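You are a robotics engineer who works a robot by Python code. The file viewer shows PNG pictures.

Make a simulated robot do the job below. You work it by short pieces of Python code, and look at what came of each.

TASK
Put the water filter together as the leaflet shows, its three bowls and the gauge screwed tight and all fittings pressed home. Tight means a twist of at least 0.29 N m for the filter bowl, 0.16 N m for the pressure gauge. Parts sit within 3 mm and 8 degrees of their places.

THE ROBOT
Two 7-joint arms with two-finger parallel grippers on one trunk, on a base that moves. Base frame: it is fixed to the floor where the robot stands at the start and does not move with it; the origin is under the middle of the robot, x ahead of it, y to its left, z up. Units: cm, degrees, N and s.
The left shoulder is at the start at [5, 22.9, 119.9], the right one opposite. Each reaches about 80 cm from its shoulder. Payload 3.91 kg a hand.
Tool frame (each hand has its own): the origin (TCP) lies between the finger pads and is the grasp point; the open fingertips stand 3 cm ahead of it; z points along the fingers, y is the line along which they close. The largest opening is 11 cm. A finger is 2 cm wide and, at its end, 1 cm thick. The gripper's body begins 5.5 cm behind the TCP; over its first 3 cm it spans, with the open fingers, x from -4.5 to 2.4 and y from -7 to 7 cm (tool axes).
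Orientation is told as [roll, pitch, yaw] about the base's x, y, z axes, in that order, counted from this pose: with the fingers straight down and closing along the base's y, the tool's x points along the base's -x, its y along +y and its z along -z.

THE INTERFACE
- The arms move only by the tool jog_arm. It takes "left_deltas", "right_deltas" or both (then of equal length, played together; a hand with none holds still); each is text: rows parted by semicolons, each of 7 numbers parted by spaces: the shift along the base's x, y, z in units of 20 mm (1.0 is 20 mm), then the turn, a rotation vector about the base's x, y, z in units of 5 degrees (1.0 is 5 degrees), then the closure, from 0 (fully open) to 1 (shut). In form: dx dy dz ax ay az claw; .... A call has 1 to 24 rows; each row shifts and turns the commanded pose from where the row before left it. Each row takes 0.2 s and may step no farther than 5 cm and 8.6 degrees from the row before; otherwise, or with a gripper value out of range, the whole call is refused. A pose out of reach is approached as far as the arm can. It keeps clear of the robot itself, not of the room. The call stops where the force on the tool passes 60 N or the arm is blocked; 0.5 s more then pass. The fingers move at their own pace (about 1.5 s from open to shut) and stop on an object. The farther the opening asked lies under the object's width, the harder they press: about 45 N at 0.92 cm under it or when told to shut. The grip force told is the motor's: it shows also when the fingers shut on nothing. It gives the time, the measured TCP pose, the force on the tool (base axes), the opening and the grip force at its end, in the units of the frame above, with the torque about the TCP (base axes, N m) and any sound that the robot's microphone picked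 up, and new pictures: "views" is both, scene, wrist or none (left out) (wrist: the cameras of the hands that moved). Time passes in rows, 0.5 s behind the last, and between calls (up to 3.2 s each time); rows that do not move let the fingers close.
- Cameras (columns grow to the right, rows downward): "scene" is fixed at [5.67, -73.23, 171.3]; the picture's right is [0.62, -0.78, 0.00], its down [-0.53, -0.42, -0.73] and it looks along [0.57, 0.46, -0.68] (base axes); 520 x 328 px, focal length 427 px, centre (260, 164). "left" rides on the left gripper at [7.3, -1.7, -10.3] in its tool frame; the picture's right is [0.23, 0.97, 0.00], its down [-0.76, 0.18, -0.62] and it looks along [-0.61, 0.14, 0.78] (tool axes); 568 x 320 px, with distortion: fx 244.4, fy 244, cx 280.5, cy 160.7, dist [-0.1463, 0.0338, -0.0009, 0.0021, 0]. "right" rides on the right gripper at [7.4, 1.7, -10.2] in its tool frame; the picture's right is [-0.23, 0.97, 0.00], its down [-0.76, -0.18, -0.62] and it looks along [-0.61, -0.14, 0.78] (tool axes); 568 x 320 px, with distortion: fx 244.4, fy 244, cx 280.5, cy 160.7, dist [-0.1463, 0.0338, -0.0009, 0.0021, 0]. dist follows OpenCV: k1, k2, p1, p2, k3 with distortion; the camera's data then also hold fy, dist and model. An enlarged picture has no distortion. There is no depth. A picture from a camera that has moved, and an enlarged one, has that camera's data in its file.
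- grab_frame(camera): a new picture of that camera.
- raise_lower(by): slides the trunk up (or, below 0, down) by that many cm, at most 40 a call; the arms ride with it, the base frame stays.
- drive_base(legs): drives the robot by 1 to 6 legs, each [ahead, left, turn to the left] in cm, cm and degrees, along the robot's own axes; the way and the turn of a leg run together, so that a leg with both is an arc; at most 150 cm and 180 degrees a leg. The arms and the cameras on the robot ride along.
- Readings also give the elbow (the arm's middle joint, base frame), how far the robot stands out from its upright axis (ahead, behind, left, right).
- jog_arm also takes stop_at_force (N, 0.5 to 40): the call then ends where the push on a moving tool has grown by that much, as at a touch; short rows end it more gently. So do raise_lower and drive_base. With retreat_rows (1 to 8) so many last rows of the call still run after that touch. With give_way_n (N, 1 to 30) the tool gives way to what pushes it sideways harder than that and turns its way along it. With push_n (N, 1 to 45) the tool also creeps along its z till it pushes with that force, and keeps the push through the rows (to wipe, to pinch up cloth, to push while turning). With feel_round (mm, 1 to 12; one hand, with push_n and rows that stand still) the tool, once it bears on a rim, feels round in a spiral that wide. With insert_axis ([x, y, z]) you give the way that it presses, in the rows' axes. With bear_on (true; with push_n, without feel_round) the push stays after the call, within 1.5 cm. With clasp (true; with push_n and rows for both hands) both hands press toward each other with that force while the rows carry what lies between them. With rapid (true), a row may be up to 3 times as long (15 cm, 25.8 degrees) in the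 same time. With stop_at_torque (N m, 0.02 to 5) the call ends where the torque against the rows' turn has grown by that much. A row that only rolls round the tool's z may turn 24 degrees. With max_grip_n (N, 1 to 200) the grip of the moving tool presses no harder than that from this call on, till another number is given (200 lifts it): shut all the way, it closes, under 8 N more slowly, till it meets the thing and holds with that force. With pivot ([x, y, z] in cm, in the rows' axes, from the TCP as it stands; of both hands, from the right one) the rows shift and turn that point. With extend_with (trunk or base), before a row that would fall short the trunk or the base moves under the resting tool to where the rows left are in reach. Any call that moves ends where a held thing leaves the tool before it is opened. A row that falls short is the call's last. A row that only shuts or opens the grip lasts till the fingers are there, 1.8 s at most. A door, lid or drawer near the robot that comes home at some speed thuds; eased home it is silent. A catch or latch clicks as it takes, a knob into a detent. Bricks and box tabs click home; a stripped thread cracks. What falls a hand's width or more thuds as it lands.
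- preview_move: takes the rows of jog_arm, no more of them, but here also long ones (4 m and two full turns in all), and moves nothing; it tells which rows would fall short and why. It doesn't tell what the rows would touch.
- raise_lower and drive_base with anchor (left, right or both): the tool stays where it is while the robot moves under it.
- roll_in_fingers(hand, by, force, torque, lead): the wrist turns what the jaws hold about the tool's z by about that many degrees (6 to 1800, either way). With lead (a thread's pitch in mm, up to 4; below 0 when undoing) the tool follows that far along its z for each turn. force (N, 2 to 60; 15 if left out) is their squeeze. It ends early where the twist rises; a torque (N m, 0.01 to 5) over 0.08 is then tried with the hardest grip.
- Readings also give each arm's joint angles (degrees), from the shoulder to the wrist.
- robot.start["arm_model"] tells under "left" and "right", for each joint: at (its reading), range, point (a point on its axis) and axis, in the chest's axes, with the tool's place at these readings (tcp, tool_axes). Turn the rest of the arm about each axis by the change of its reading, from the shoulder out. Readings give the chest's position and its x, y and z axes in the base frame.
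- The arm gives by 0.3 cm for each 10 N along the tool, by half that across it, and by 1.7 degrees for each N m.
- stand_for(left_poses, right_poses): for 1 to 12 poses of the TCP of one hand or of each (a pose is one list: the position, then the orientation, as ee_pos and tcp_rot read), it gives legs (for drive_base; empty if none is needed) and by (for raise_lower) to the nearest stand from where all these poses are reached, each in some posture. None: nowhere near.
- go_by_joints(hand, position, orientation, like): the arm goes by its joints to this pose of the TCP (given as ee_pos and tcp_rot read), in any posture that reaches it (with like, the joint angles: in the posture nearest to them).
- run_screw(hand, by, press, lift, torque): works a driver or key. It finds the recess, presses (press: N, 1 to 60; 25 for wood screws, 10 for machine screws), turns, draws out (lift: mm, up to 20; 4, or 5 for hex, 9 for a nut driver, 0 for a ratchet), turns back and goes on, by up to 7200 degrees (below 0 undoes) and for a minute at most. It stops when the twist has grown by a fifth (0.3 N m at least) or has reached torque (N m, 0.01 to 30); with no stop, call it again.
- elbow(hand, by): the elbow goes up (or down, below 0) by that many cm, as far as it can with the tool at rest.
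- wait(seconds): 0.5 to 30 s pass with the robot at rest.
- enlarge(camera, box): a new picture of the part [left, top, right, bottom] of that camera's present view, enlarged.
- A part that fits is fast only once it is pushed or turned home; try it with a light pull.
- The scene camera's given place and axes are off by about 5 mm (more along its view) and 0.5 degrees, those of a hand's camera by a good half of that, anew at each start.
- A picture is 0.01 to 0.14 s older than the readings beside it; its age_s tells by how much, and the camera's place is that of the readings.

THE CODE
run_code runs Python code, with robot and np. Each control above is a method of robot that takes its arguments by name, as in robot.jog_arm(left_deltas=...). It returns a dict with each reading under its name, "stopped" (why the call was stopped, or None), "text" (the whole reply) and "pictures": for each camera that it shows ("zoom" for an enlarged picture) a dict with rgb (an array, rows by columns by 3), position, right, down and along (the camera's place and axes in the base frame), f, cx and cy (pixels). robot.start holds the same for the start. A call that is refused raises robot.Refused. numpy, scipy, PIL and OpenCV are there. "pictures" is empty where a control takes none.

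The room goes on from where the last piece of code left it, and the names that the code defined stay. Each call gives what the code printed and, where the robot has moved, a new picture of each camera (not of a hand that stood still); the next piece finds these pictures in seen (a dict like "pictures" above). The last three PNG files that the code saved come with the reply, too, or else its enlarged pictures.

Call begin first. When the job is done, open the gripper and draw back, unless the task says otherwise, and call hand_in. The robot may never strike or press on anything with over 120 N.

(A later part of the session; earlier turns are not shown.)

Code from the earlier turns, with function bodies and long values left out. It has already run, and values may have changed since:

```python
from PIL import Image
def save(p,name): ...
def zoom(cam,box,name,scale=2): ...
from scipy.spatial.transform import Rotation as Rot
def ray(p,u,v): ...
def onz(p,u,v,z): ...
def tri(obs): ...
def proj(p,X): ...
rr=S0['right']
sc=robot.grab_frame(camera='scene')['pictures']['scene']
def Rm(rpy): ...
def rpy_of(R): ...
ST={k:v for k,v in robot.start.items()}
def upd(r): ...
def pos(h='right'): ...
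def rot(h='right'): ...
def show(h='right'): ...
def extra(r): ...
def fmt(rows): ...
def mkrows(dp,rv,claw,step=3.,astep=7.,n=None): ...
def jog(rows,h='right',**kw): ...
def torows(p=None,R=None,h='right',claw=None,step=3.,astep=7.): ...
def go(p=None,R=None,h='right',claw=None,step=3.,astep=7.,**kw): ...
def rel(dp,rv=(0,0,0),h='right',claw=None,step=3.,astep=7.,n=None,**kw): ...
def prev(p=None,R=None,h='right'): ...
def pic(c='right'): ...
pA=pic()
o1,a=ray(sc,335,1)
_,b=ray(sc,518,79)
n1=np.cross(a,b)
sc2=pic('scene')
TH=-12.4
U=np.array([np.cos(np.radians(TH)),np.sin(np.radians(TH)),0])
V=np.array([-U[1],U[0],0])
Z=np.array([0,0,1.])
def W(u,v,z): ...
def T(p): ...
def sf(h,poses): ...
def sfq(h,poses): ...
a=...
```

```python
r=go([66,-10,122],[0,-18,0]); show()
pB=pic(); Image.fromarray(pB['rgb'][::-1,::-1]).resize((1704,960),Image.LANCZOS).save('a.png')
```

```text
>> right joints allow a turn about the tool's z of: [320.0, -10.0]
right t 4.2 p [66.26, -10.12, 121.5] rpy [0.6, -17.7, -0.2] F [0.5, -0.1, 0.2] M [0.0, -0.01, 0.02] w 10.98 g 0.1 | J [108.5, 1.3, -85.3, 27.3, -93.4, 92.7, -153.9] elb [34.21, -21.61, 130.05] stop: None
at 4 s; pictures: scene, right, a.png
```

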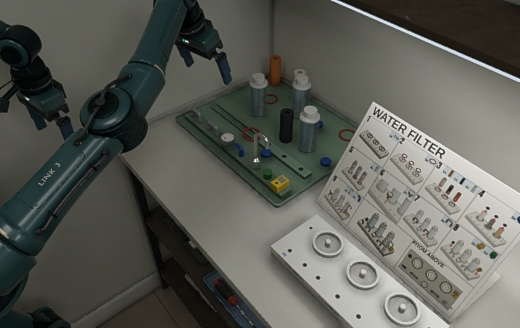

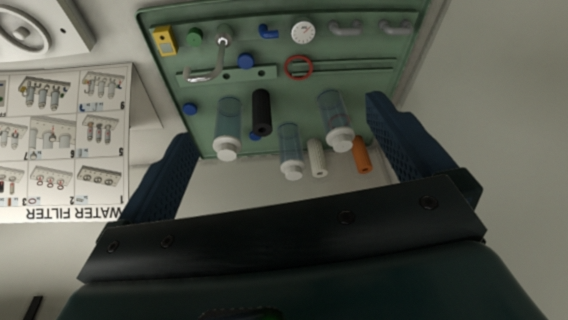

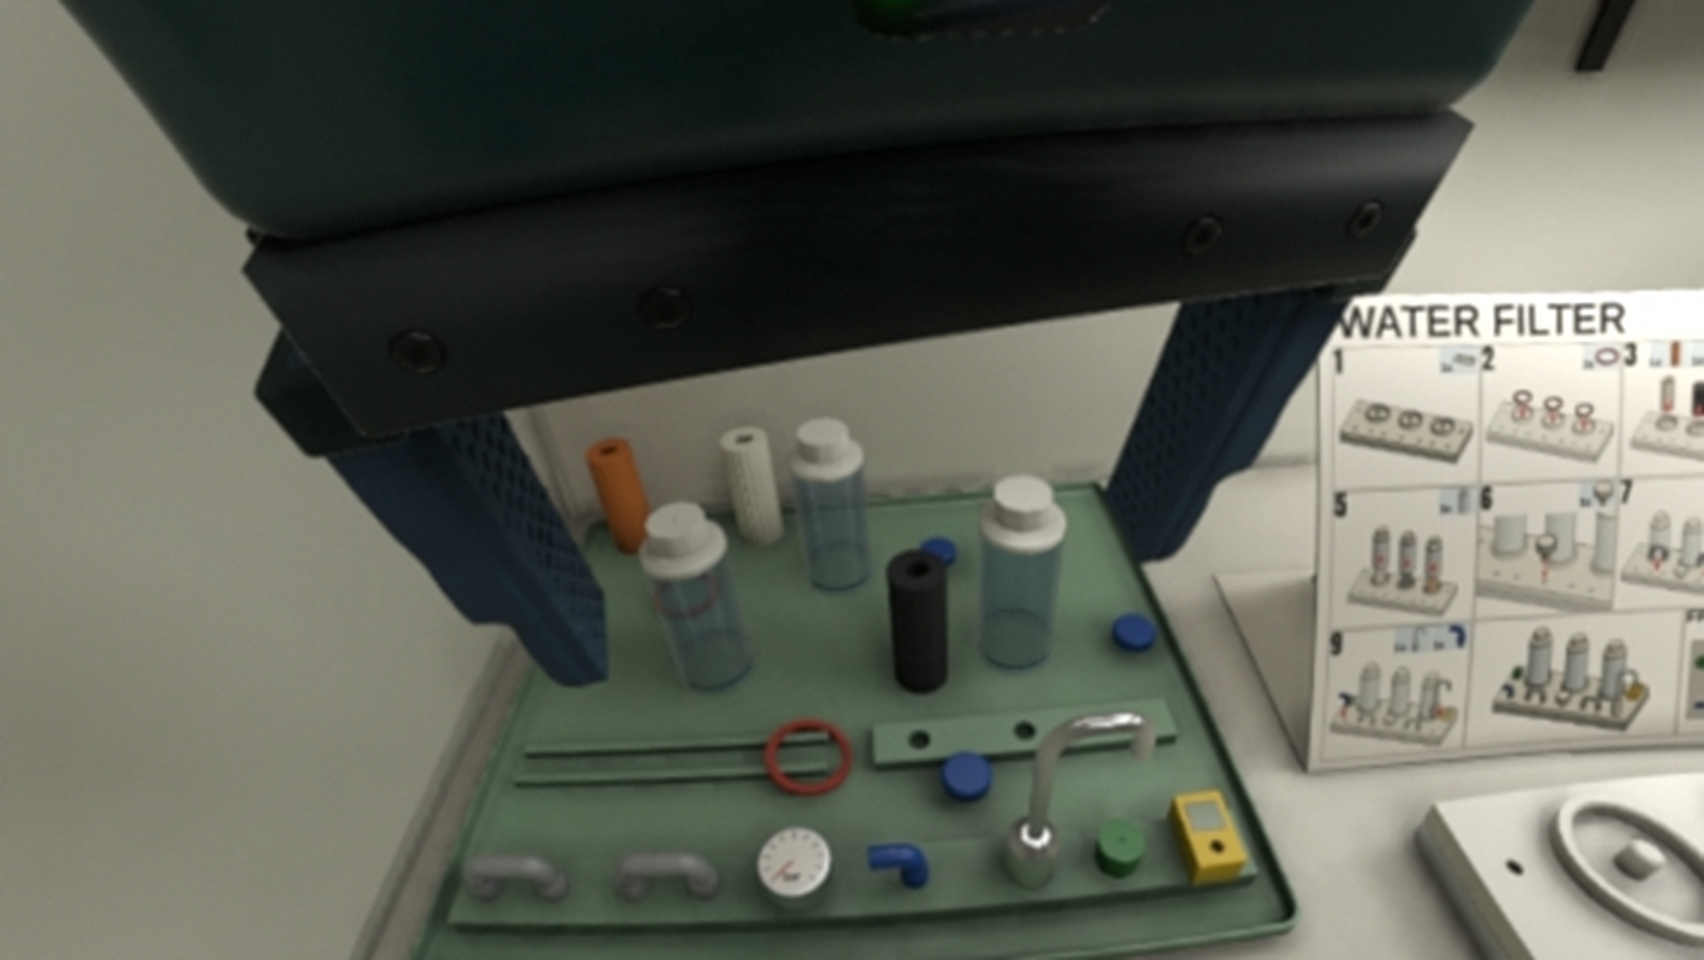

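```python
def zf(cam,box,name,scale=2,flip=True):
    r=robot.enlarge(camera=cam,box=box); p=r['pictures']['zoom']
    a=p['rgb']
    if flip:
        p=dict(p);h,w=a.shape[:2];p['rgb']=a[::-1,::-1].copy();p['right']=-np.array(p['right']);p['down']=-np.array(p['down']);p['cx']=w-1-p['cx'];p['cy']=h-1-p['cy']
    p=dict(p);im=Image.fromarray(p['rgb'])
    if scale!=1:
        im=im.resize((int(im.width*scale),int(im.height*scale)),Image.LANCZOS)
        p['rgb']=np.array(im);p['f']*=scale;p['cx']=(p['cx']+.5)*scale-.5;p['cy']=(p['cy']+.5)*scale-.5
        if 'fy' in p:p['fy']*=scale
    im.save(name); return p
zB1=zf('right',[130,0,290,90],'a.png')
zB2=zf('right',[270,0,430,90],'b.png')
zB3=zf('right',[170,80,390,190],'c.png')
print({a:(b if a!='rgb' else b.shape) for a,b in zB1.items()})
```

```text
{'position': array([ 56.02,  -8.45, 128.92]), 'right': array([-0.22, -0.97, -0.08]), 'down': array([-0.54,  0.18, -0.82]), 'along': array([ 0.82, -0.14, -0.56]), 'f': 1411.6, 'cx': 100.90000000000009, 'cy': -415.0999999999999, 'age_s': 0.028, 'rgb': (638, 1136, 3)}
at 4 s; pictures: a.png, b.png, c.png
```

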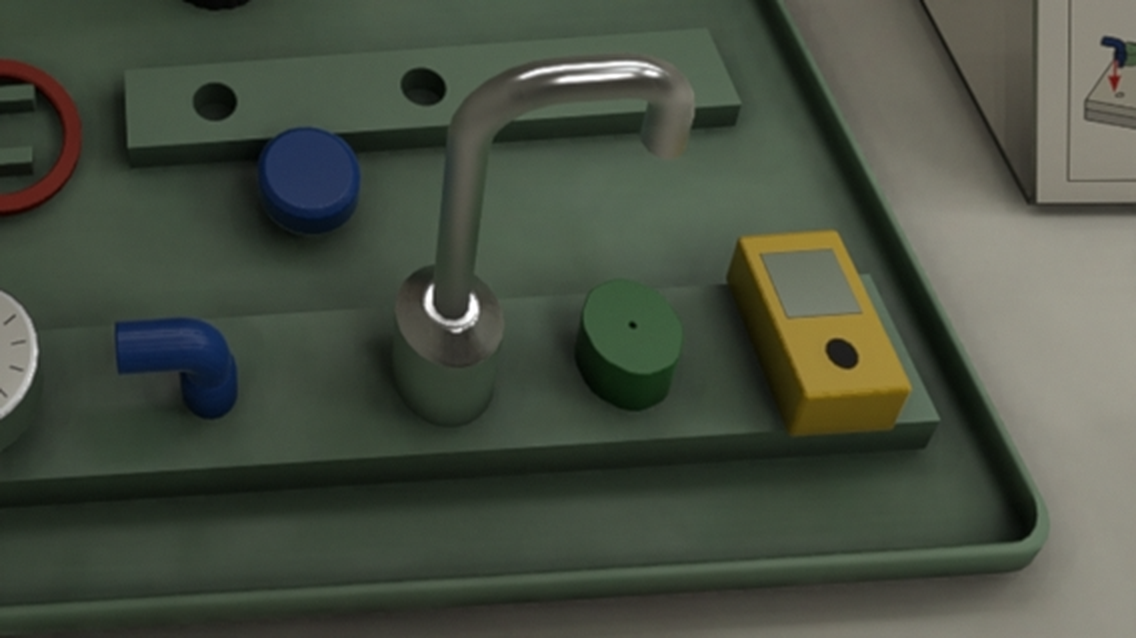

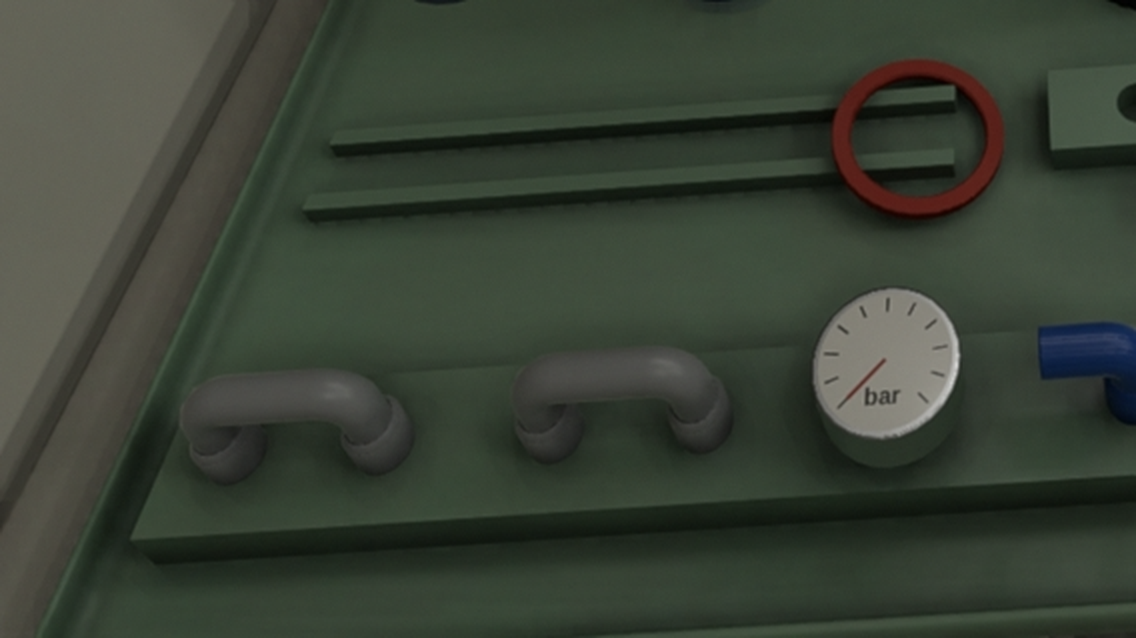

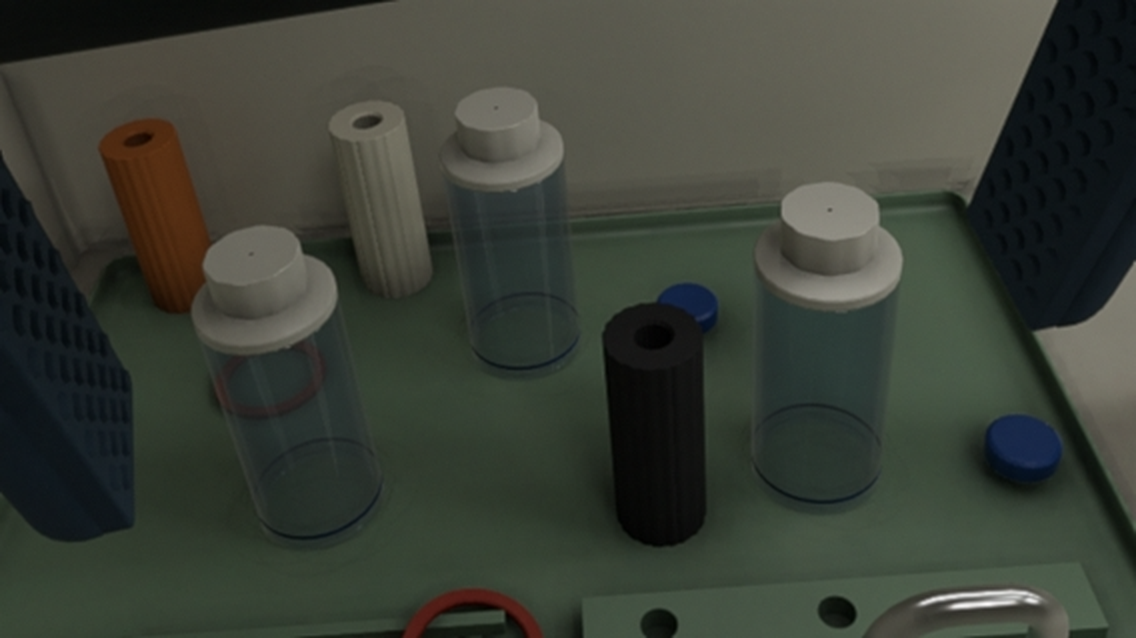

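```python
zS1=zf('scene',[180,100,300,200],'a.png',flip=False)
zS2=zf('scene',[240,50,360,130],'b.png',flip=False)
zS3=zf('scene',[240,110,360,200],'c.png',flip=False)
```

```text
at 4 s; pictures: a.png, b.png, c.png
```

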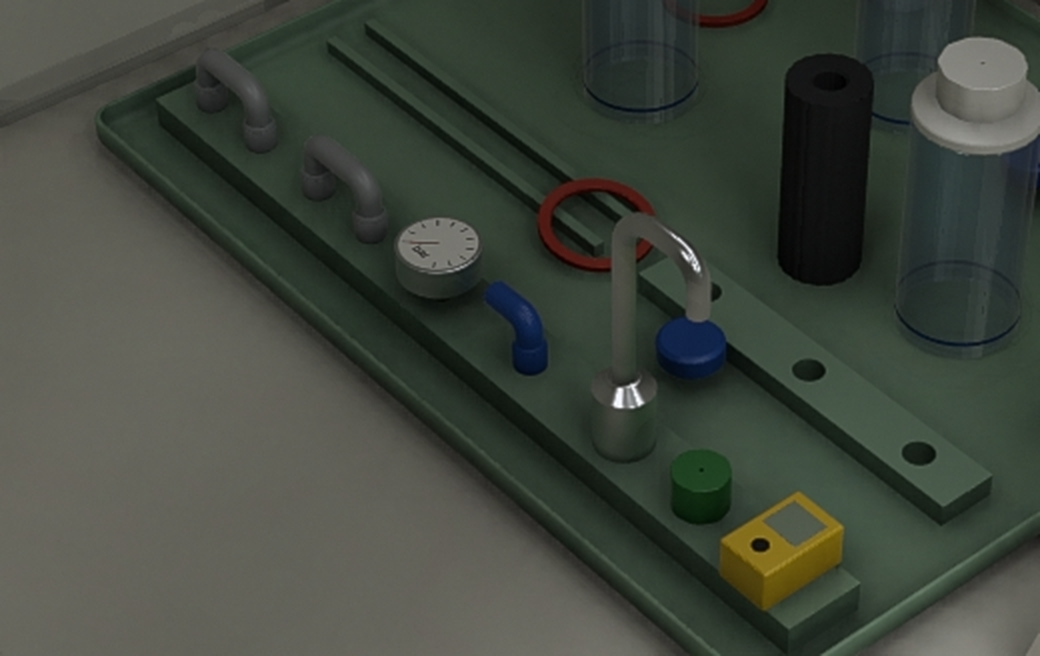

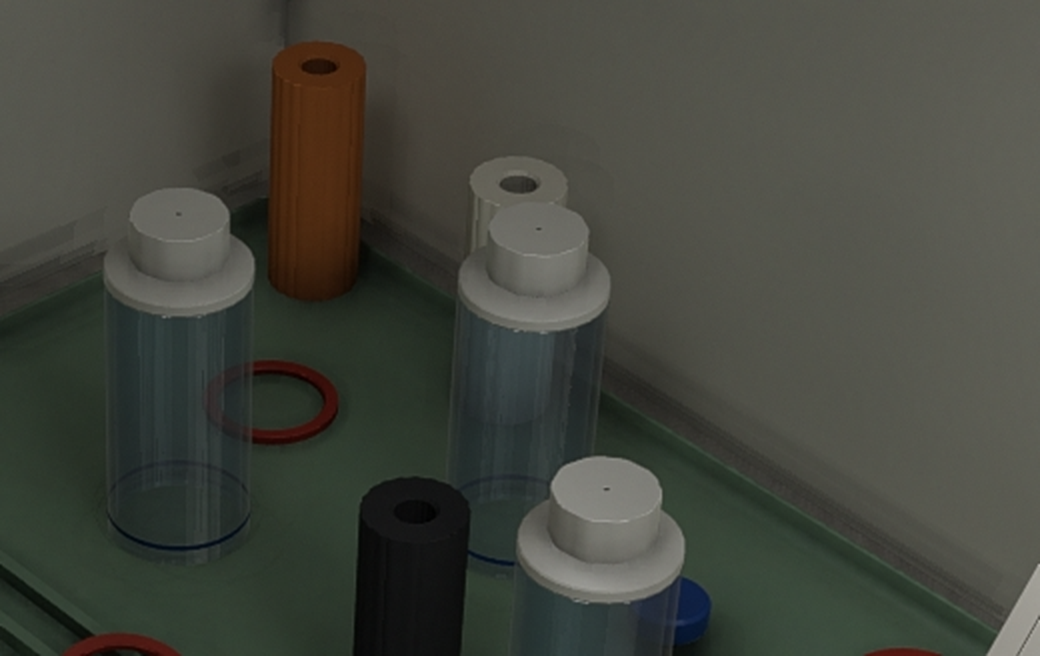

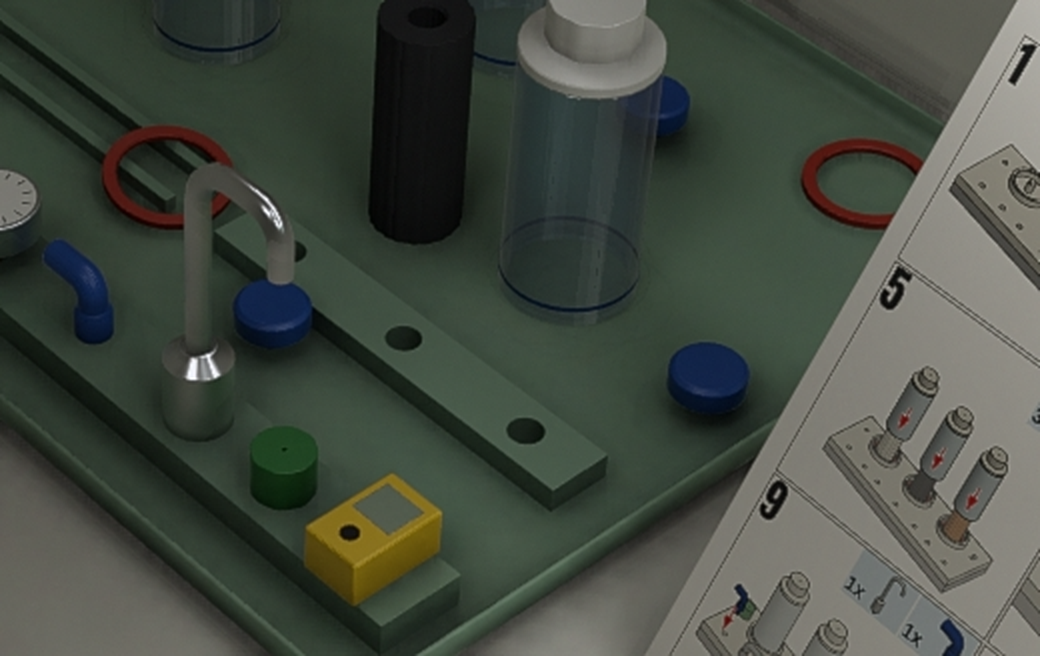

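```python
obs={
'bowlA':[(zB3,251,254),(zS2,178,214)],
'bowlB':[(zB3,496,107.5),(zS2,538.5,229)],
'bowlC':[(zB3,829.5,210),(zS2,606,489)],
'orange':[(zB3,138.5,139),(zS2,319,65.5)],
'white':[(zB3,367.5,121),(zS2,518.5,184)],
'black':[(zB3,654,335),(zS2,415,511)],
'capR':[(zB3,1023,441),(zS3,708,370)],
'capF':[(zB1,310,170),(zS3,273,307)],
'ring2':[(zB2,918,135),(zS1,600,222)],
'gauge':[(zB2,886,361),(zS1,438,242.5)],
'green':[(zB1,632.5,325),(zS1,702,470)],
'button':[(zB1,842,353),(zS1,760.5,545)],
'hole2':[(zB1,423,86.5),(zS3,403,338)],
'railFL':[(zB2,304,208),(zS1,328,44)],
'stripFL':[(zB2,131,542),(zS1,157,100)],
'stripFR':[(zB1,938,421),(zS1,788,623)],
}
for k,o in obs.items():
    X,e=tri(o);print(k,X,T(X),e)
print('ring1',T(onz(zS2,272,400,89.3)),'ring3',T(onz(zS3,870,181,89.3)),'capB',T(onz(zB3,688,301,91)))
a=onz(zB2,832,135,90);b=onz(zB2,1004,135,90);print('ring OD',np.linalg.norm(a-b))
r=go([42,-24,122],[0,30,0]); show()
pC=pic(); Image.fromarray(pC['rgb'][::-1,::-1]).resize((1704,960),Image.LANCZOS).save('a.png')
```

```text
bowlA [ 92.99  -3.   102.93] [ 91.47  17.04 102.93] [0.0, 0.0]
bowlB [101.07 -13.49 102.43] [101.61   8.52 102.43] [0.0, 0.0]
bowlC [ 89.72 -24.11 102.08] [ 92.8   -4.28 102.08] [0.15, 0.15]
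orange [109.97   3.24  99.23] [106.71  26.78  99.23] [0.18, 0.18]
white [108.3   -7.88  98.78] [107.46  15.56  98.78] [0.05, 0.05]
black [ 88.95 -16.99  98.42] [90.52  2.51 98.42] [0.19, 0.19]
capR [ 87.16 -32.33  89.7 ] [ 92.07 -12.86  89.7 ] [0.33, 0.33]
capF [ 79.46 -17.05  89.91] [81.27  0.41 89.91] [0.41, 0.41]
ring2 [83.86 -8.13 89.27] [83.65 10.07 89.27] [0.28, 0.28]
gauge [75.12 -6.28 92.78] [74.71 10.   92.78] [0.42, 0.42]
green [ 72.25 -23.25  91.23] [75.56 -7.19 91.23] [0.42, 0.42]
button [ 70.22 -27.81  91.36] [ 74.55 -12.08  91.36] [0.44, 0.44]
hole2 [ 81.79 -21.7   89.19] [84.54 -3.63 89.19] [0.36, 0.36]
railFL [85.42 10.35 90.41] [81.2  28.45 90.41] [0.45, 0.45]
stripFL [76.54 12.92 90.8 ] [71.98 29.05 90.8 ] [0.56, 0.56]
stripFR [ 68.98 -30.12  89.31] [ 73.84 -14.61  89.31] [0.38, 0.38]
ring1 [99.45 20.86 89.3 ] ring3 [105.56  -8.79  89.3 ] capB [101.45   0.42  91.  ]
ring OD 5.382749065506911
  >> right joints allow a turn about the tool's z of: [320.0, -20.0]
right t 6.8 p [41.79, -24.36, 122.4] rpy [0.0, 29.6, 0.1] F [0.0, -0.1, 0.1] M [-0.01, 0.01, 0.0] w 10.98 g 0.1 | J [133.9, 34.0, -126.3, 77.8, -37.3, 115.3, -143.9] elb [24.88, -39.17, 137.48] stop: None
at 7 s; pictures: scene, right, a.png
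```

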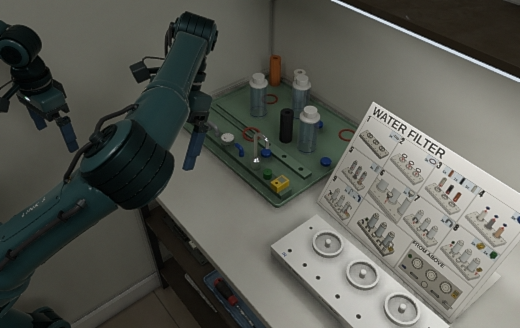

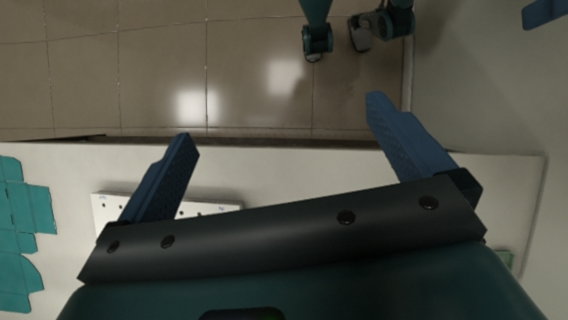

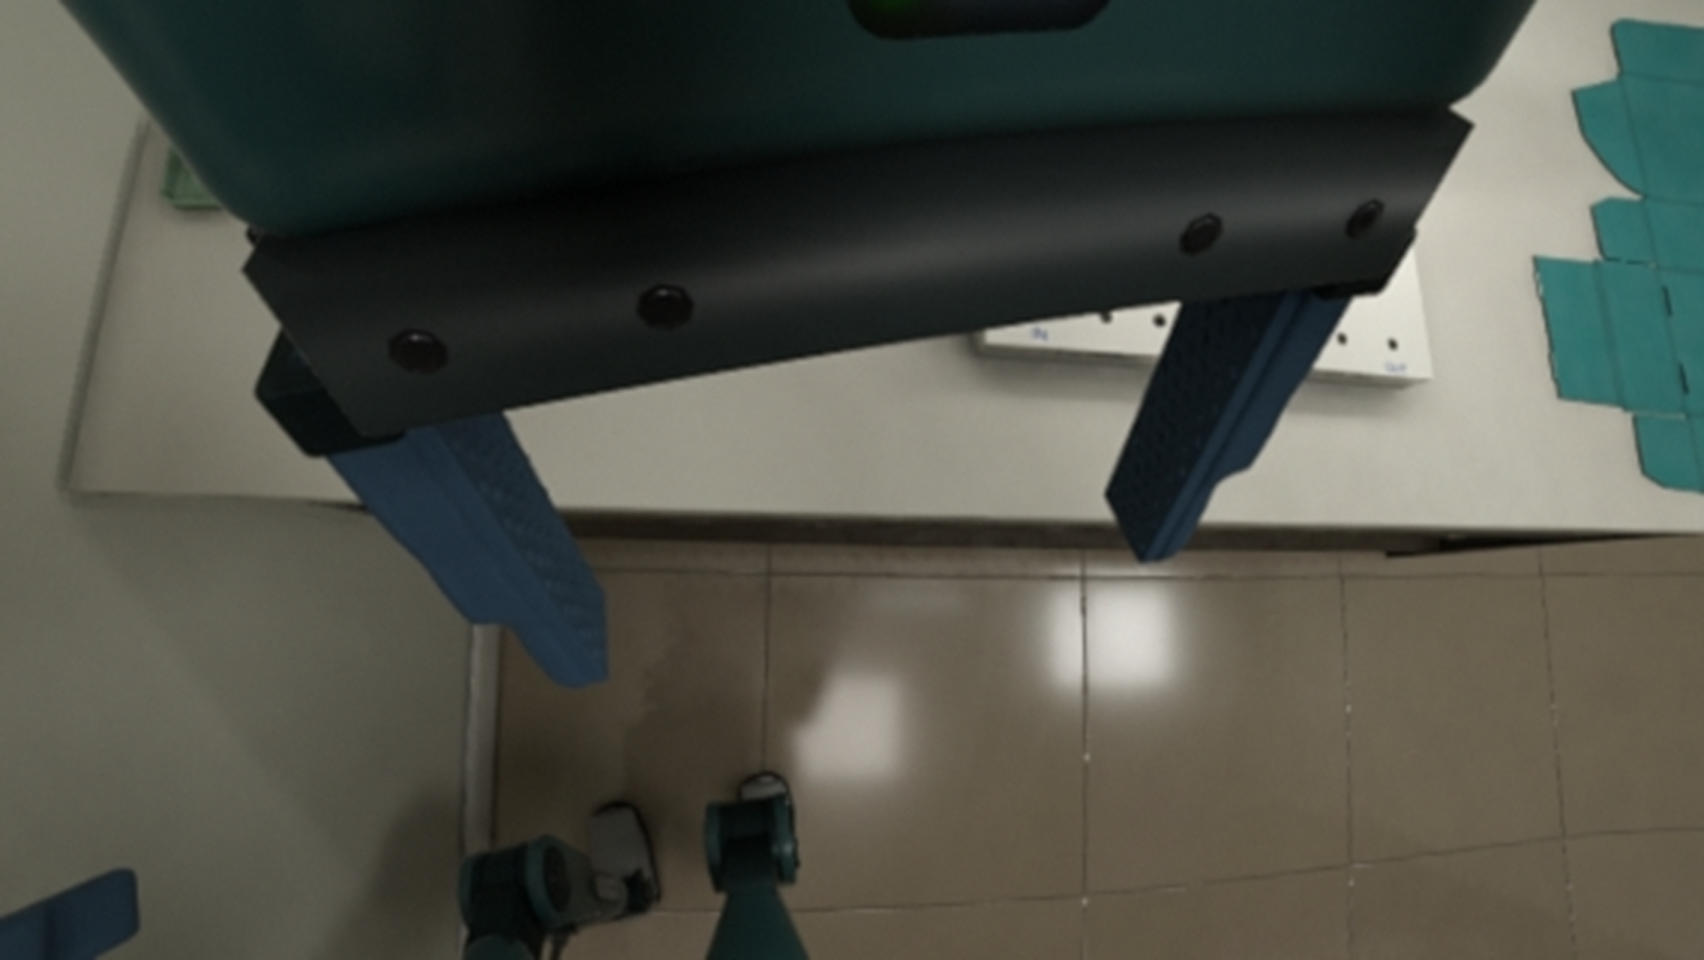

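```python
print('wall base',T(onz(pC,402,60,0)),T(onz(pC,402,105,0)),'table corner',T(onz(pC,545,155,87.5)),T(onz(pC,280,147,87.5)),T(onz(pC,30,143,87.5)))
print('feet',onz(pC,313,62,3),onz(pC,362,52,3),onz(pC,349,22,3))
prev([30,-24,112],[0,65,0])
```

```text
wall base [11.25 34.68  0.  ] [34.88 36.08  0.  ] table corner [49.39 34.41 87.5 ] [ 49.88 -18.85  87.5 ] [ 50.61 -85.89  87.5 ]
feet [ 11.35 -15.04   3.  ] [11.24 10.61  3.  ] [-5.25  6.95  3.  ]
every row is in reach
at 7 s; pictures: scene
```

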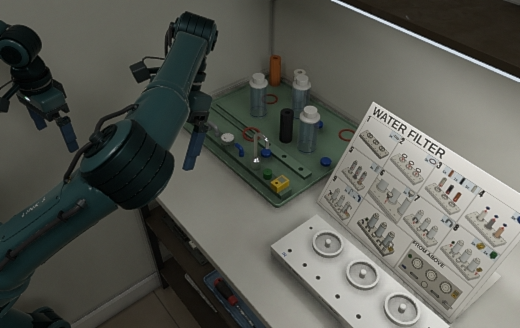

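```python
r=go([32,-22,114],[0,62,0]); show()
pD=pic(); Image.fromarray(pD['rgb'][::-1,::-1]).resize((1704,960),Image.LANCZOS).save('a.png')
```

```text
>> right joints allow a turn about the tool's z of: [310.0, -30.0]
right t 8.3 p [32.12, -21.94, 113.86] rpy [0.4, 62.3, 0.4] F [-0.4, -0.1, -0.1] M [0.0, 0.01, -0.01] w 10.98 g 0.0 | J [123.5, 36.4, -133.0, 95.5, -21.4, 115.0, -135.2] elb [27.47, -40.1, 132.97] stop: None
at 8 s; pictures: scene, right, a.png
```

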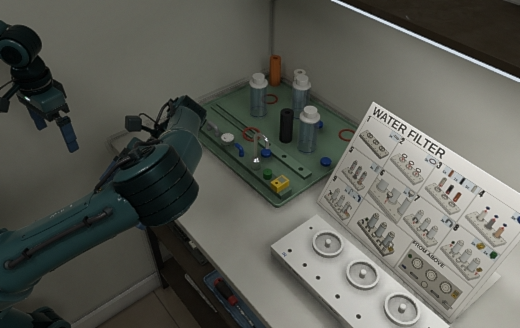

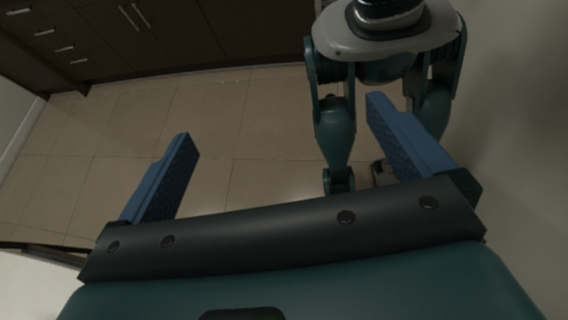

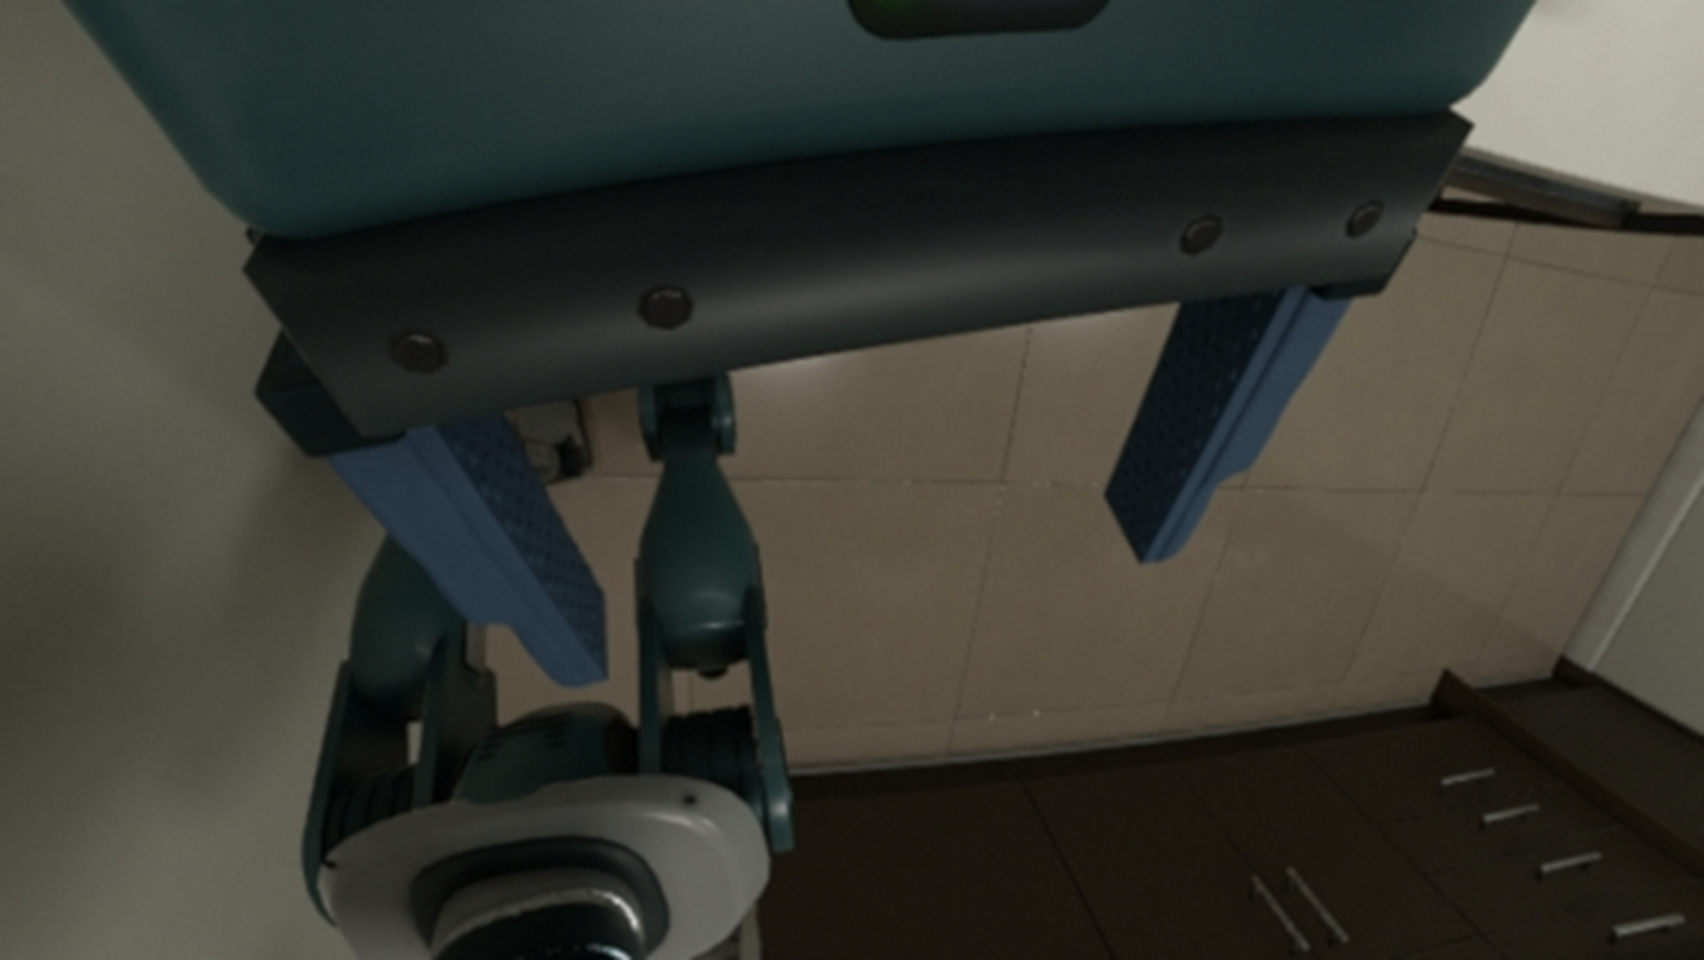

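```python
def onplane(p,u,v,P0,n):
    o,d=ray(p,u,v);n=np.array(n,float);return o+d*((np.array(P0)-o)@n)/(d@n)
for uv in [(304,40),(466,35),(311,30),(460,30),(314,130),(450,110)]:
    print(uv,onplane(pD,*uv,[0,0,0],[1,0,0]),onplane(pD,*uv,[-6,0,0],[1,0,0]))
for uv in [(300,62),(200,70),(90,85),(47,100)]: print('cab',T(onz(pD,*uv,0)))
print(ST['stands out'])
```

```text
(304, 40) [  0.   -18.25  93.42] [ -6.   -17.95  88.4 ]
(466, 35) [ 0.   14.92 87.29] [-6.   20.51 81.3 ]
(311, 30) [  0.   -16.76  95.27] [ -6.   -16.21  90.55]
(460, 30) [ 0.   12.94 88.9 ] [-6.   18.21 83.16]
(314, 130) [  0.   -19.09  59.99] [ -6.   -18.92  49.65]
(450, 110) [ 0.   23.72 57.28] [-6.   30.71 46.51]
cab [-84.39 -37.54  -0.  ]
cab [ -84.56 -115.59    0.  ]
cab [ -83.67 -239.98   -0.  ]
cab [ -71.44 -300.46    0.  ]
[54.1, 29.5, 32.5, 47.6]
at 8 s; pictures: none, as the robot has not moved
```

```python
r=go([30,-28,115],[0,0,0]); show()
def base(): return np.array(ST['robot x, y, heading'],float)
def bshow():
    b=base();c=np.array(ST['chest position']);print('base',b,'uv',T([b[0],b[1],0])[:2],'hd',b[2]-TH,'chest',T(c),'out',ST['stands out'],'trunk',ST['trunk travel left (down, up)'])
def drive(legs,**kw):
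    r=upd(robot.drive_base(legs=[list(map(float,l)) for l in legs],**kw)); extra(r)
    if r['stopped']: print('STOPPED',r['stopped'])
    bshow(); return r
def legto(u,v,hd=None):
    b=base();d=W(u,v,0)[:2]-b[:2];a=np.radians(b[2]);c,s=np.cos(a),np.sin(a)
    return [c*d[0]+s*d[1],-s*d[0]+c*d[1],0]
drive([legto(2,-18),[0,0,TH-90]])
show('left');show('right')
```

```text
>> right joints allow a turn about the tool's z of: [300.0, -50.0]
right t 10.5 p [29.76, -27.99, 115.17] rpy [0.1, -0.4, 0.0] F [-0.5, 0.3, 0.1] M [-0.02, -0.01, 0.01] w 10.98 g 0.2 | J [147.7, 71.4, -120.9, 131.2, -61.7, 97.5, -123.1] elb [12.18, -51.62, 128.97] stop: None
base [  -2.43  -17.42 -102.2 ] uv [  1.37 -17.54] hd -89.8 chest [  1.52 -17.74 120.05] out [39.7, 29.5, 32.4, 58.4] trunk [-42.0, 8.3]
left t 16.8 p [-4.51, -52.9, 114.69] rpy [0.1, -0.1, -102.1] F [-0.3, 1.3, -0.3] M [-0.01, 0.01, 0.0] w 11.02 g 0.0 | J [157.4, 8.1, -136.8, 112.3, 155.1, -58.4, 53.1] elb [19.19, -40.94, 148.17] stop: None
right t 16.8 p [-35.84, -40.98, 115.19] rpy [0.0, -0.1, -102.1] F [-0.1, 1.3, 0.5] M [-0.03, 0.0, 0.02] w 10.98 g 0.1 | J [147.6, 71.2, -120.9, 131.0, -61.5, 97.5, -123.2] elb [-55.65, -18.57, 129.15] stop: None
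at 17 s; pictures: scene, right, left
```

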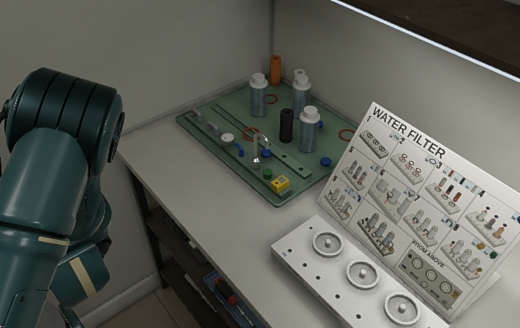

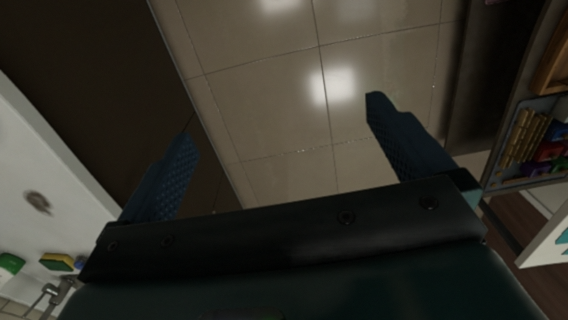

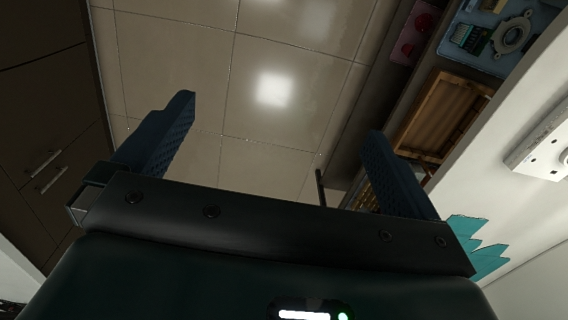

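```python
drive([legto(18,-5)])
AM=robot.start['arm_model']
def fk(q,h='left',pts=False):
    m=AM[h];R=np.eye(3);t=np.zeros(3);P=[]
    for i in range(7):
        a=np.array(m['axis'][i]);a=a/np.linalg.norm(a);p=np.array(m['point'][i])
        P.append(R@p+t)
        Ri=Rot.from_rotvec(a*np.radians(q[i]-m['at'][i])).as_matrix()
        t=R@(p-Ri@p)+t;R=R@Ri
    tcp=R@np.array(m['tcp'])+t;A=R@np.array(m['tool_axes']).T
    return (tcp,A,np.array(P)) if pts else (tcp,A)
def chest(): return np.array(ST['chest position']),np.array(ST['chest axes']).T
c,C=chest()
p,A=fk(ST['left_joint angles']);print(c+C@p,pos('left'),rpy_of(C@A))
p,A=fk(ST['right_joint angles'],'right');print(c+C@p,pos('right'),rpy_of(C@A))
from scipy.optimize import least_squares
def ik(P,R,q0,h='left',cC=None,w=0.002,margin=3):
    c,C=chest() if cC is None else cC
    Pl=C.T@(np.array(P)-c);Rl=C.T@R;rg=np.array(AM[h]['range'])
    lo,hi=rg[:,0]+margin,rg[:,1]-margin;q0=np.array(q0,float)
    def f(q):
        p,A=fk(q,h);return np.r_[p-Pl,Rot.from_matrix(A@Rl.T).as_rotvec(degrees=True)*.3,w*(q-q0)]
    s=least_squares(f,np.clip(q0,lo+.1,hi-.1),bounds=(lo,hi),max_nfev=60)
    q=s.x;_,_,PP=fk(q,h,True)
    return q,np.linalg.norm(s.fun[:6]),T(c+C@PP[3])
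def Rt(yaw=0,pitch=0,roll=0): return Rm([roll,pitch,yaw+TH])
def stand(u,v,hd,z): return W(u,v,z),Rot.from_euler('z',hd+TH,degrees=True).as_matrix()
rng=np.random.default_rng(0)
def iks(P,R,cC=None,h='left',n=12):
    rg=np.array(AM[h]['range']);out=[]
    for i in range(n):
        q0=rng.uniform(rg[:,0],rg[:,1]);q,e,el=ik(P,R,q0,h,cC,w=1e-4)
        if e<0.1: out.append((q,el))
    return out
cC=stand(24,0,-90,112)
for nm,P,R in [('ring3',W(105.6,-8.8,91.5),Rt()),('ring1',W(99.5,21,91.5),Rt()),('s1',W(71,-34,95),Rt()),('orange',W(106.7,26.8,98),Rt(20,-25))]:
    print(nm)
    for q,el in iks(P,R,cC,n=8): print('  ',q.round(),el.round())
```

```text
base [  17.02   -9.14 -102.3 ] uv [18.59 -5.27] hd -89.89999999999999 chest [ 18.41  -5.38 119.93] out [39.8, 29.5, 32.4, 58.5] trunk [-42.0, 8.3]
[ 14.5  -44.39 114.73] [ 14.4  -44.43 114.86] [  -0.05   -0.04 -102.24]
[-16.77 -32.37 115.05] [-16.95 -32.3  115.08] [   0.01   -0.09 -102.34]
ring3
   [  26.  106.  -82.   39.  -36.   72. -165.] [ 77.  -2. 118.]
   [ -10.   70.   78.   39. -158.  107. -169.] [ 77.  -4. 104.]
   [ 132.   69.  101.   39. -141.  -73.   -9.] [ 77. -12. 118.]
   [ 122.   69.  100.   39. -130.  -76.  -11.] [ 77. -13. 117.]
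   [ -63.   74.   81.   39. -108.   95. -157.] [ 77.   1. 109.]
   [ -36.   72.   78.   39. -132.  102. -162.] [ 77.  -1. 106.]
   [ 167.  109. -102.   39.   25. -107.   12.] [ 77.  -4. 104.]
ring1
   [136. 101.  27.  40. 109.  95. 134.] [ 77.   1. 108.]
   [110.  97.  68.  40. -87. -90. -47.] [ 77.   1. 111.]
   [130.  99.  38.  40. 103.  93. 134.] [ 77.   1. 109.]
s1
   [ -15.  144.  -27.  111.  -35.   42. -101.] [ 66. -13. 135.]
   [ 97.  94. -93. 111.  91. -94. 107.] [ 78.  -5. 112.]
   [ 29.  99. -31. 111. -84.  86. -73.] [ 78.  -5. 116.]
   [ 137.    2.  130.  111.   44.   46. -166.] [ 49. -27. 134.]
   [102. -14.  97. 111. -99. -82.  -6.] [ 41. -35. 118.]
   [ -18.   81.   29.  111.   85. -103.  107.] [ 78.  -5. 108.]
orange
   [107. 107.  42.  31. 130.  78. 157.] [ 76.   5. 110.]
   [ 71. 105. 114.  31.  94.  69. 153.] [ 76.   4. 114.]
   [ 75. 104. 106.  31. -83. -70. -26.] [ 76.   4. 114.]
at 19 s; pictures: scene, right, left
```

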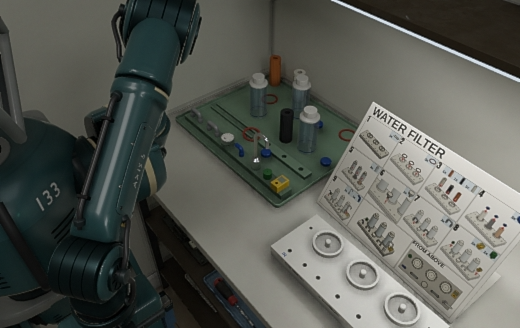

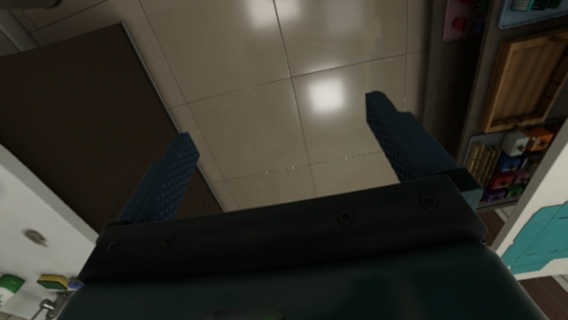

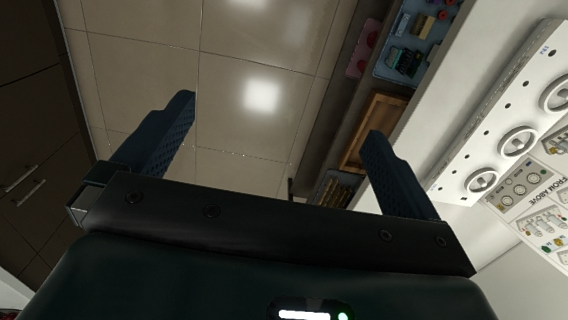

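```python
b=base();hd=b[2]
def RB(x,y,z):
    b=base();a=np.radians(b[2]);c,s=np.cos(a),np.sin(a);return np.array([b[0]+c*x-s*y,b[1]+s*x+c*y,z])
prev(RB(42,22,112),[0,60,hd],'left')
prev(RB(42,22,112),[0,45,hd],'left')
```

```text
left hand would fall short: row 8 (row 8: joint 3, 6 at its end (1 is at the shoulder); short by 1.6 cm and 5.0 degrees; no clear posture reaches the last pose from here; it does with the base 10.0 cm ahead and 0.0 to the left; it does with the tool turned by [-12.0, -3.0, -9.0] degrees about the base axes; with extend_with the robot looks for a place from which the rows are in reach)
every row is in reach
at 19 s; pictures: scene
```

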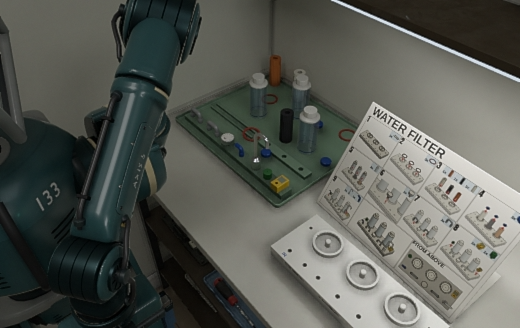

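```python
go(RB(36,24,112),[0,45,hd],'left'); show('left')
pE=pic('left'); Image.fromarray(pE['rgb'][::-1,::-1]).resize((1704,960),Image.LANCZOS).save('a.png')
```

```text
>> left joints allow a turn about the tool's z of: [220.0, -140.0]
left t 21.0 p [32.78, -49.18, 111.91] rpy [-0.1, 44.7, -102.5] F [0.2, 0.2, 0.9] M [-0.01, -0.01, 0.01] w 11.02 g 0.0 | J [121.9, 41.8, -125.9, 94.0, 143.1, -109.8, 43.5] elb [52.56, -43.83, 131.91] stop: None
at 21 s; pictures: scene, left, a.png
```

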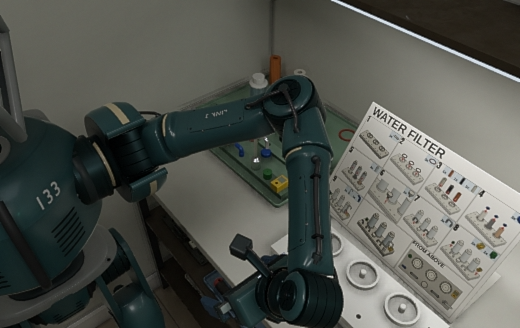

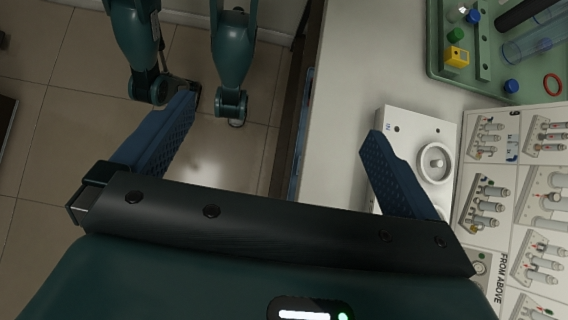

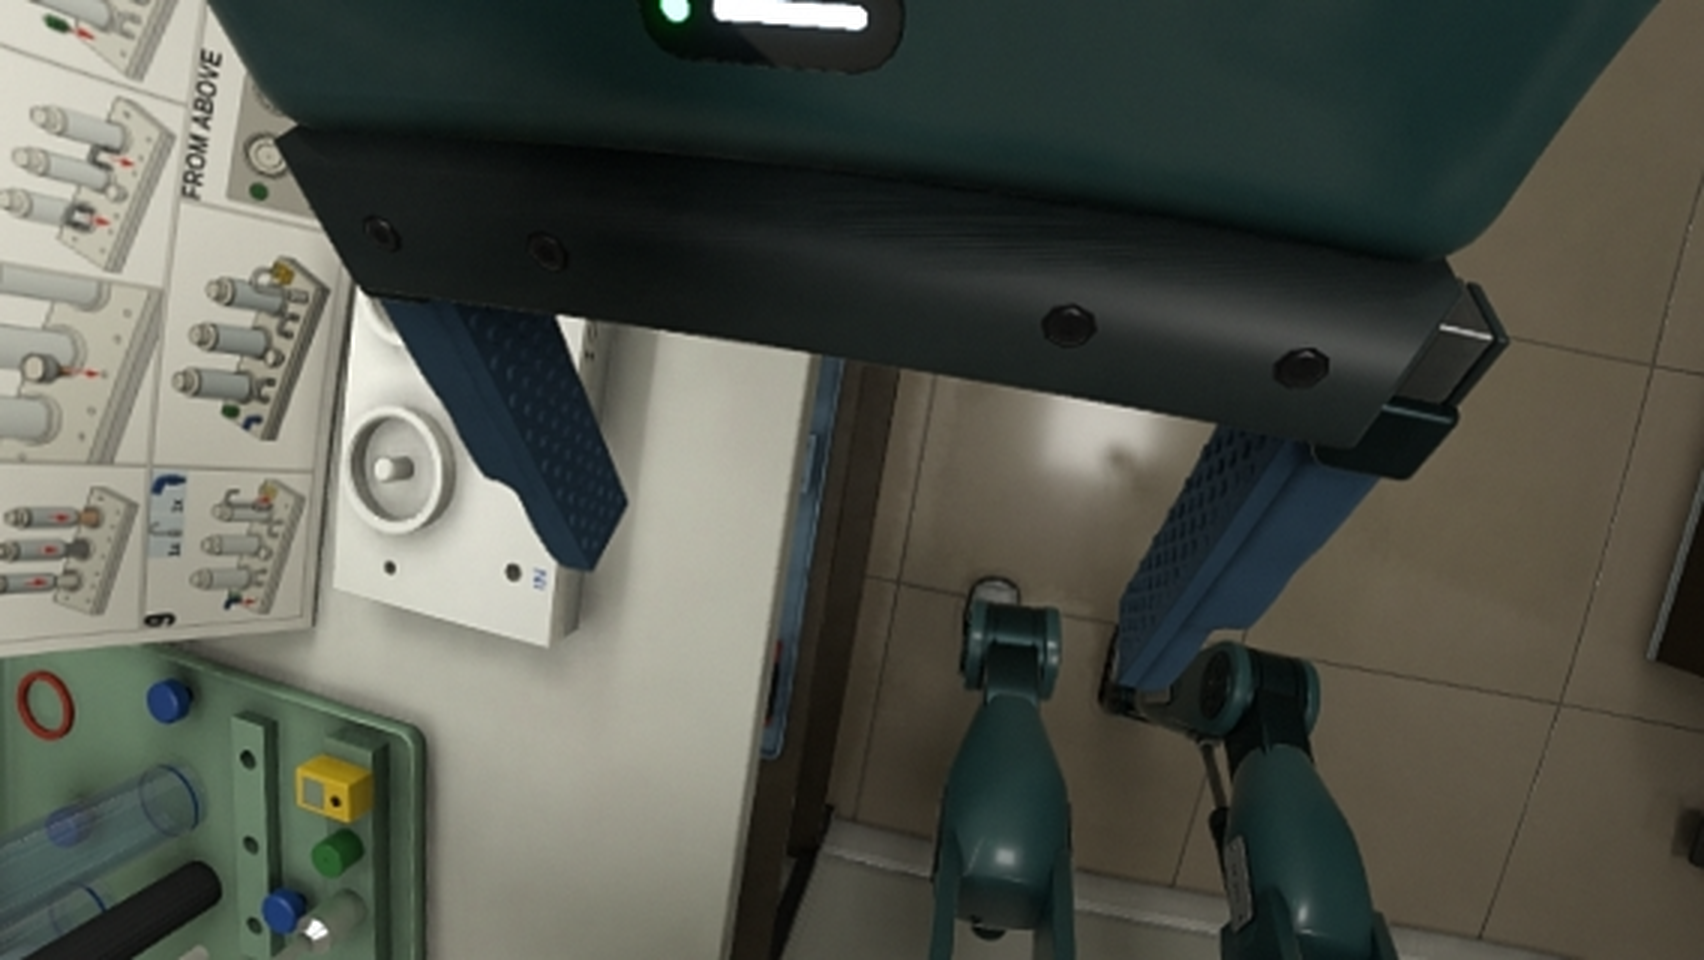

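```python
for z in [10,25,40,60]: print(z,'shelf edge',T(onz(pE,273,170,z)),T(onz(pE,287,170,z)),'knee',T(onz(pE,247,100,z)))
print('table',T(onz(pE,305,150,87.5)),T(onz(pE,322,20,87.5)))
print('hip',T(onplane(pE,257,10,W(0,-5,0),V)),T(onplane(pE,257,10,W(0,-12,0),V)))
print(T(pE['position']))
print('knee tri',[ (T(X),e) for X,e in [tri([(pC,318,40),(pD,339,180)])]])
print('leg foot',T(onz(pE,290,50,0)))
```

```text
10 shelf edge [ 54.42 -33.99  10.  ] [ 61.05 -32.82  10.  ] knee [36.21 -2.8  10.  ]
25 shelf edge [ 52.66 -35.17  25.  ] [ 58.42 -34.15  25.  ] knee [36.83 -8.07 25.  ]
40 shelf edge [ 50.89 -36.36  40.  ] [ 55.79 -35.49  40.  ] knee [ 37.45 -13.34  40.  ]
60 shelf edge [ 48.54 -37.94  60.  ] [ 52.28 -37.28  60.  ] knee [ 38.28 -20.37  60.  ]
table [ 49.78 -36.11  87.5 ] [ 49.4 -12.3  87.5]
hip [36.99 -5.   76.68] [ 37.72 -12.    85.49]
[ 40.96 -43.03 124.52]
knee tri [(array([ 25.53, -11.48,  76.24]), [0.58, 0.58])]
leg foot [53.6  35.07  0.  ]
at 21 s; pictures: none, as the robot has not moved
```

```python
_go,_rel,_prev,_show,_jog=go,rel,prev,show,jog
def go(p=None,R=None,h='left',**kw): return _go(p,R,h,**kw)
def rel(dp,rv=(0,0,0),h='left',**kw): return _rel(dp,rv,h,**kw)
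def prev(p=None,R=None,h='left'): return _prev(p,R,h)
def show(h='left'):
    R=rot(h);e=rpy_of(R);e[2]=(e[2]-TH+180)%360-180
    print(h,'uvz',T(pos(h)),'rpy',e,'F',T(ST[h+'_ft_force']),'M',T(ST[h+'_moment']),'w',ST[h+'_width'],'g',ST[h+'_gripper_force'],'| J',np.round(ST[h+'_joint angles']),'elb',T(ST[h+'_elbow']).round(),'stop:',ST['stopped'])
def extra(r):
    out=[l for l in r['text'].split('\n') if not any(l.startswith(k+':') for k in robot.start.keys()) and 'joints allow' not in l]
    if out: print('  >>',' | '.join(out))
def pic(c='left'): return robot.grab_frame(camera=c)['pictures'][c]
go(W(45,-42,120),Rt(-60)); show()
l=legto(24,-4); drive([[0,0,15]]); drive([legto(24,-4)]); show()
```

```text
left uvz [ 45.3  -41.91 120.03] rpy [ -0.3   0.1 -59.5] F [-0.36 -0.69  0.2 ] M [0.   0.03 0.03] w 11.02 g 0.0 | J [ 148.   57. -123.  112.  123.  -96.   79.] elb [ 66. -21. 135.] stop: None
base [ 16.71  -9.16 -87.5 ] uv [18.29 -5.36] hd -75.1 chest [ 18.43  -5.3  119.82] out [41.6, 29.5, 55.1, 58.4] trunk [-41.9, 8.4]
  >> stops so far: 1 | stopped in leg 1: the robot was blocked (the scanner: something stands in the base's way); the commanded pose is now the measured one
STOPPED stopped in leg 1: the robot was blocked (the scanner: something stands in the base's way); the commanded pose is now the measured one
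base [ 21.12  -9.22 -87.5 ] uv [22.61 -4.47] hd -75.1 chest [ 22.52  -4.36 119.92] out [41.6, 29.5, 55.1, 58.4] trunk [-41.9, 8.4]
left uvz [ 57.73 -33.03 119.97] rpy [ -0.3   0.4 -45.1] F [ 1.    0.12 -0.8 ] M [ 0.01 -0.03  0.01] w 11.02 g 0.0 | J [ 148.   57. -123.  112.  123.  -96.   78.] elb [ 73.  -8. 135.] stop: stopped in leg 1: the robot was blocked (the scanner: something stands in the base's way); the commanded pose is now the measured one
at 28 s; pictures: scene, right, left
```

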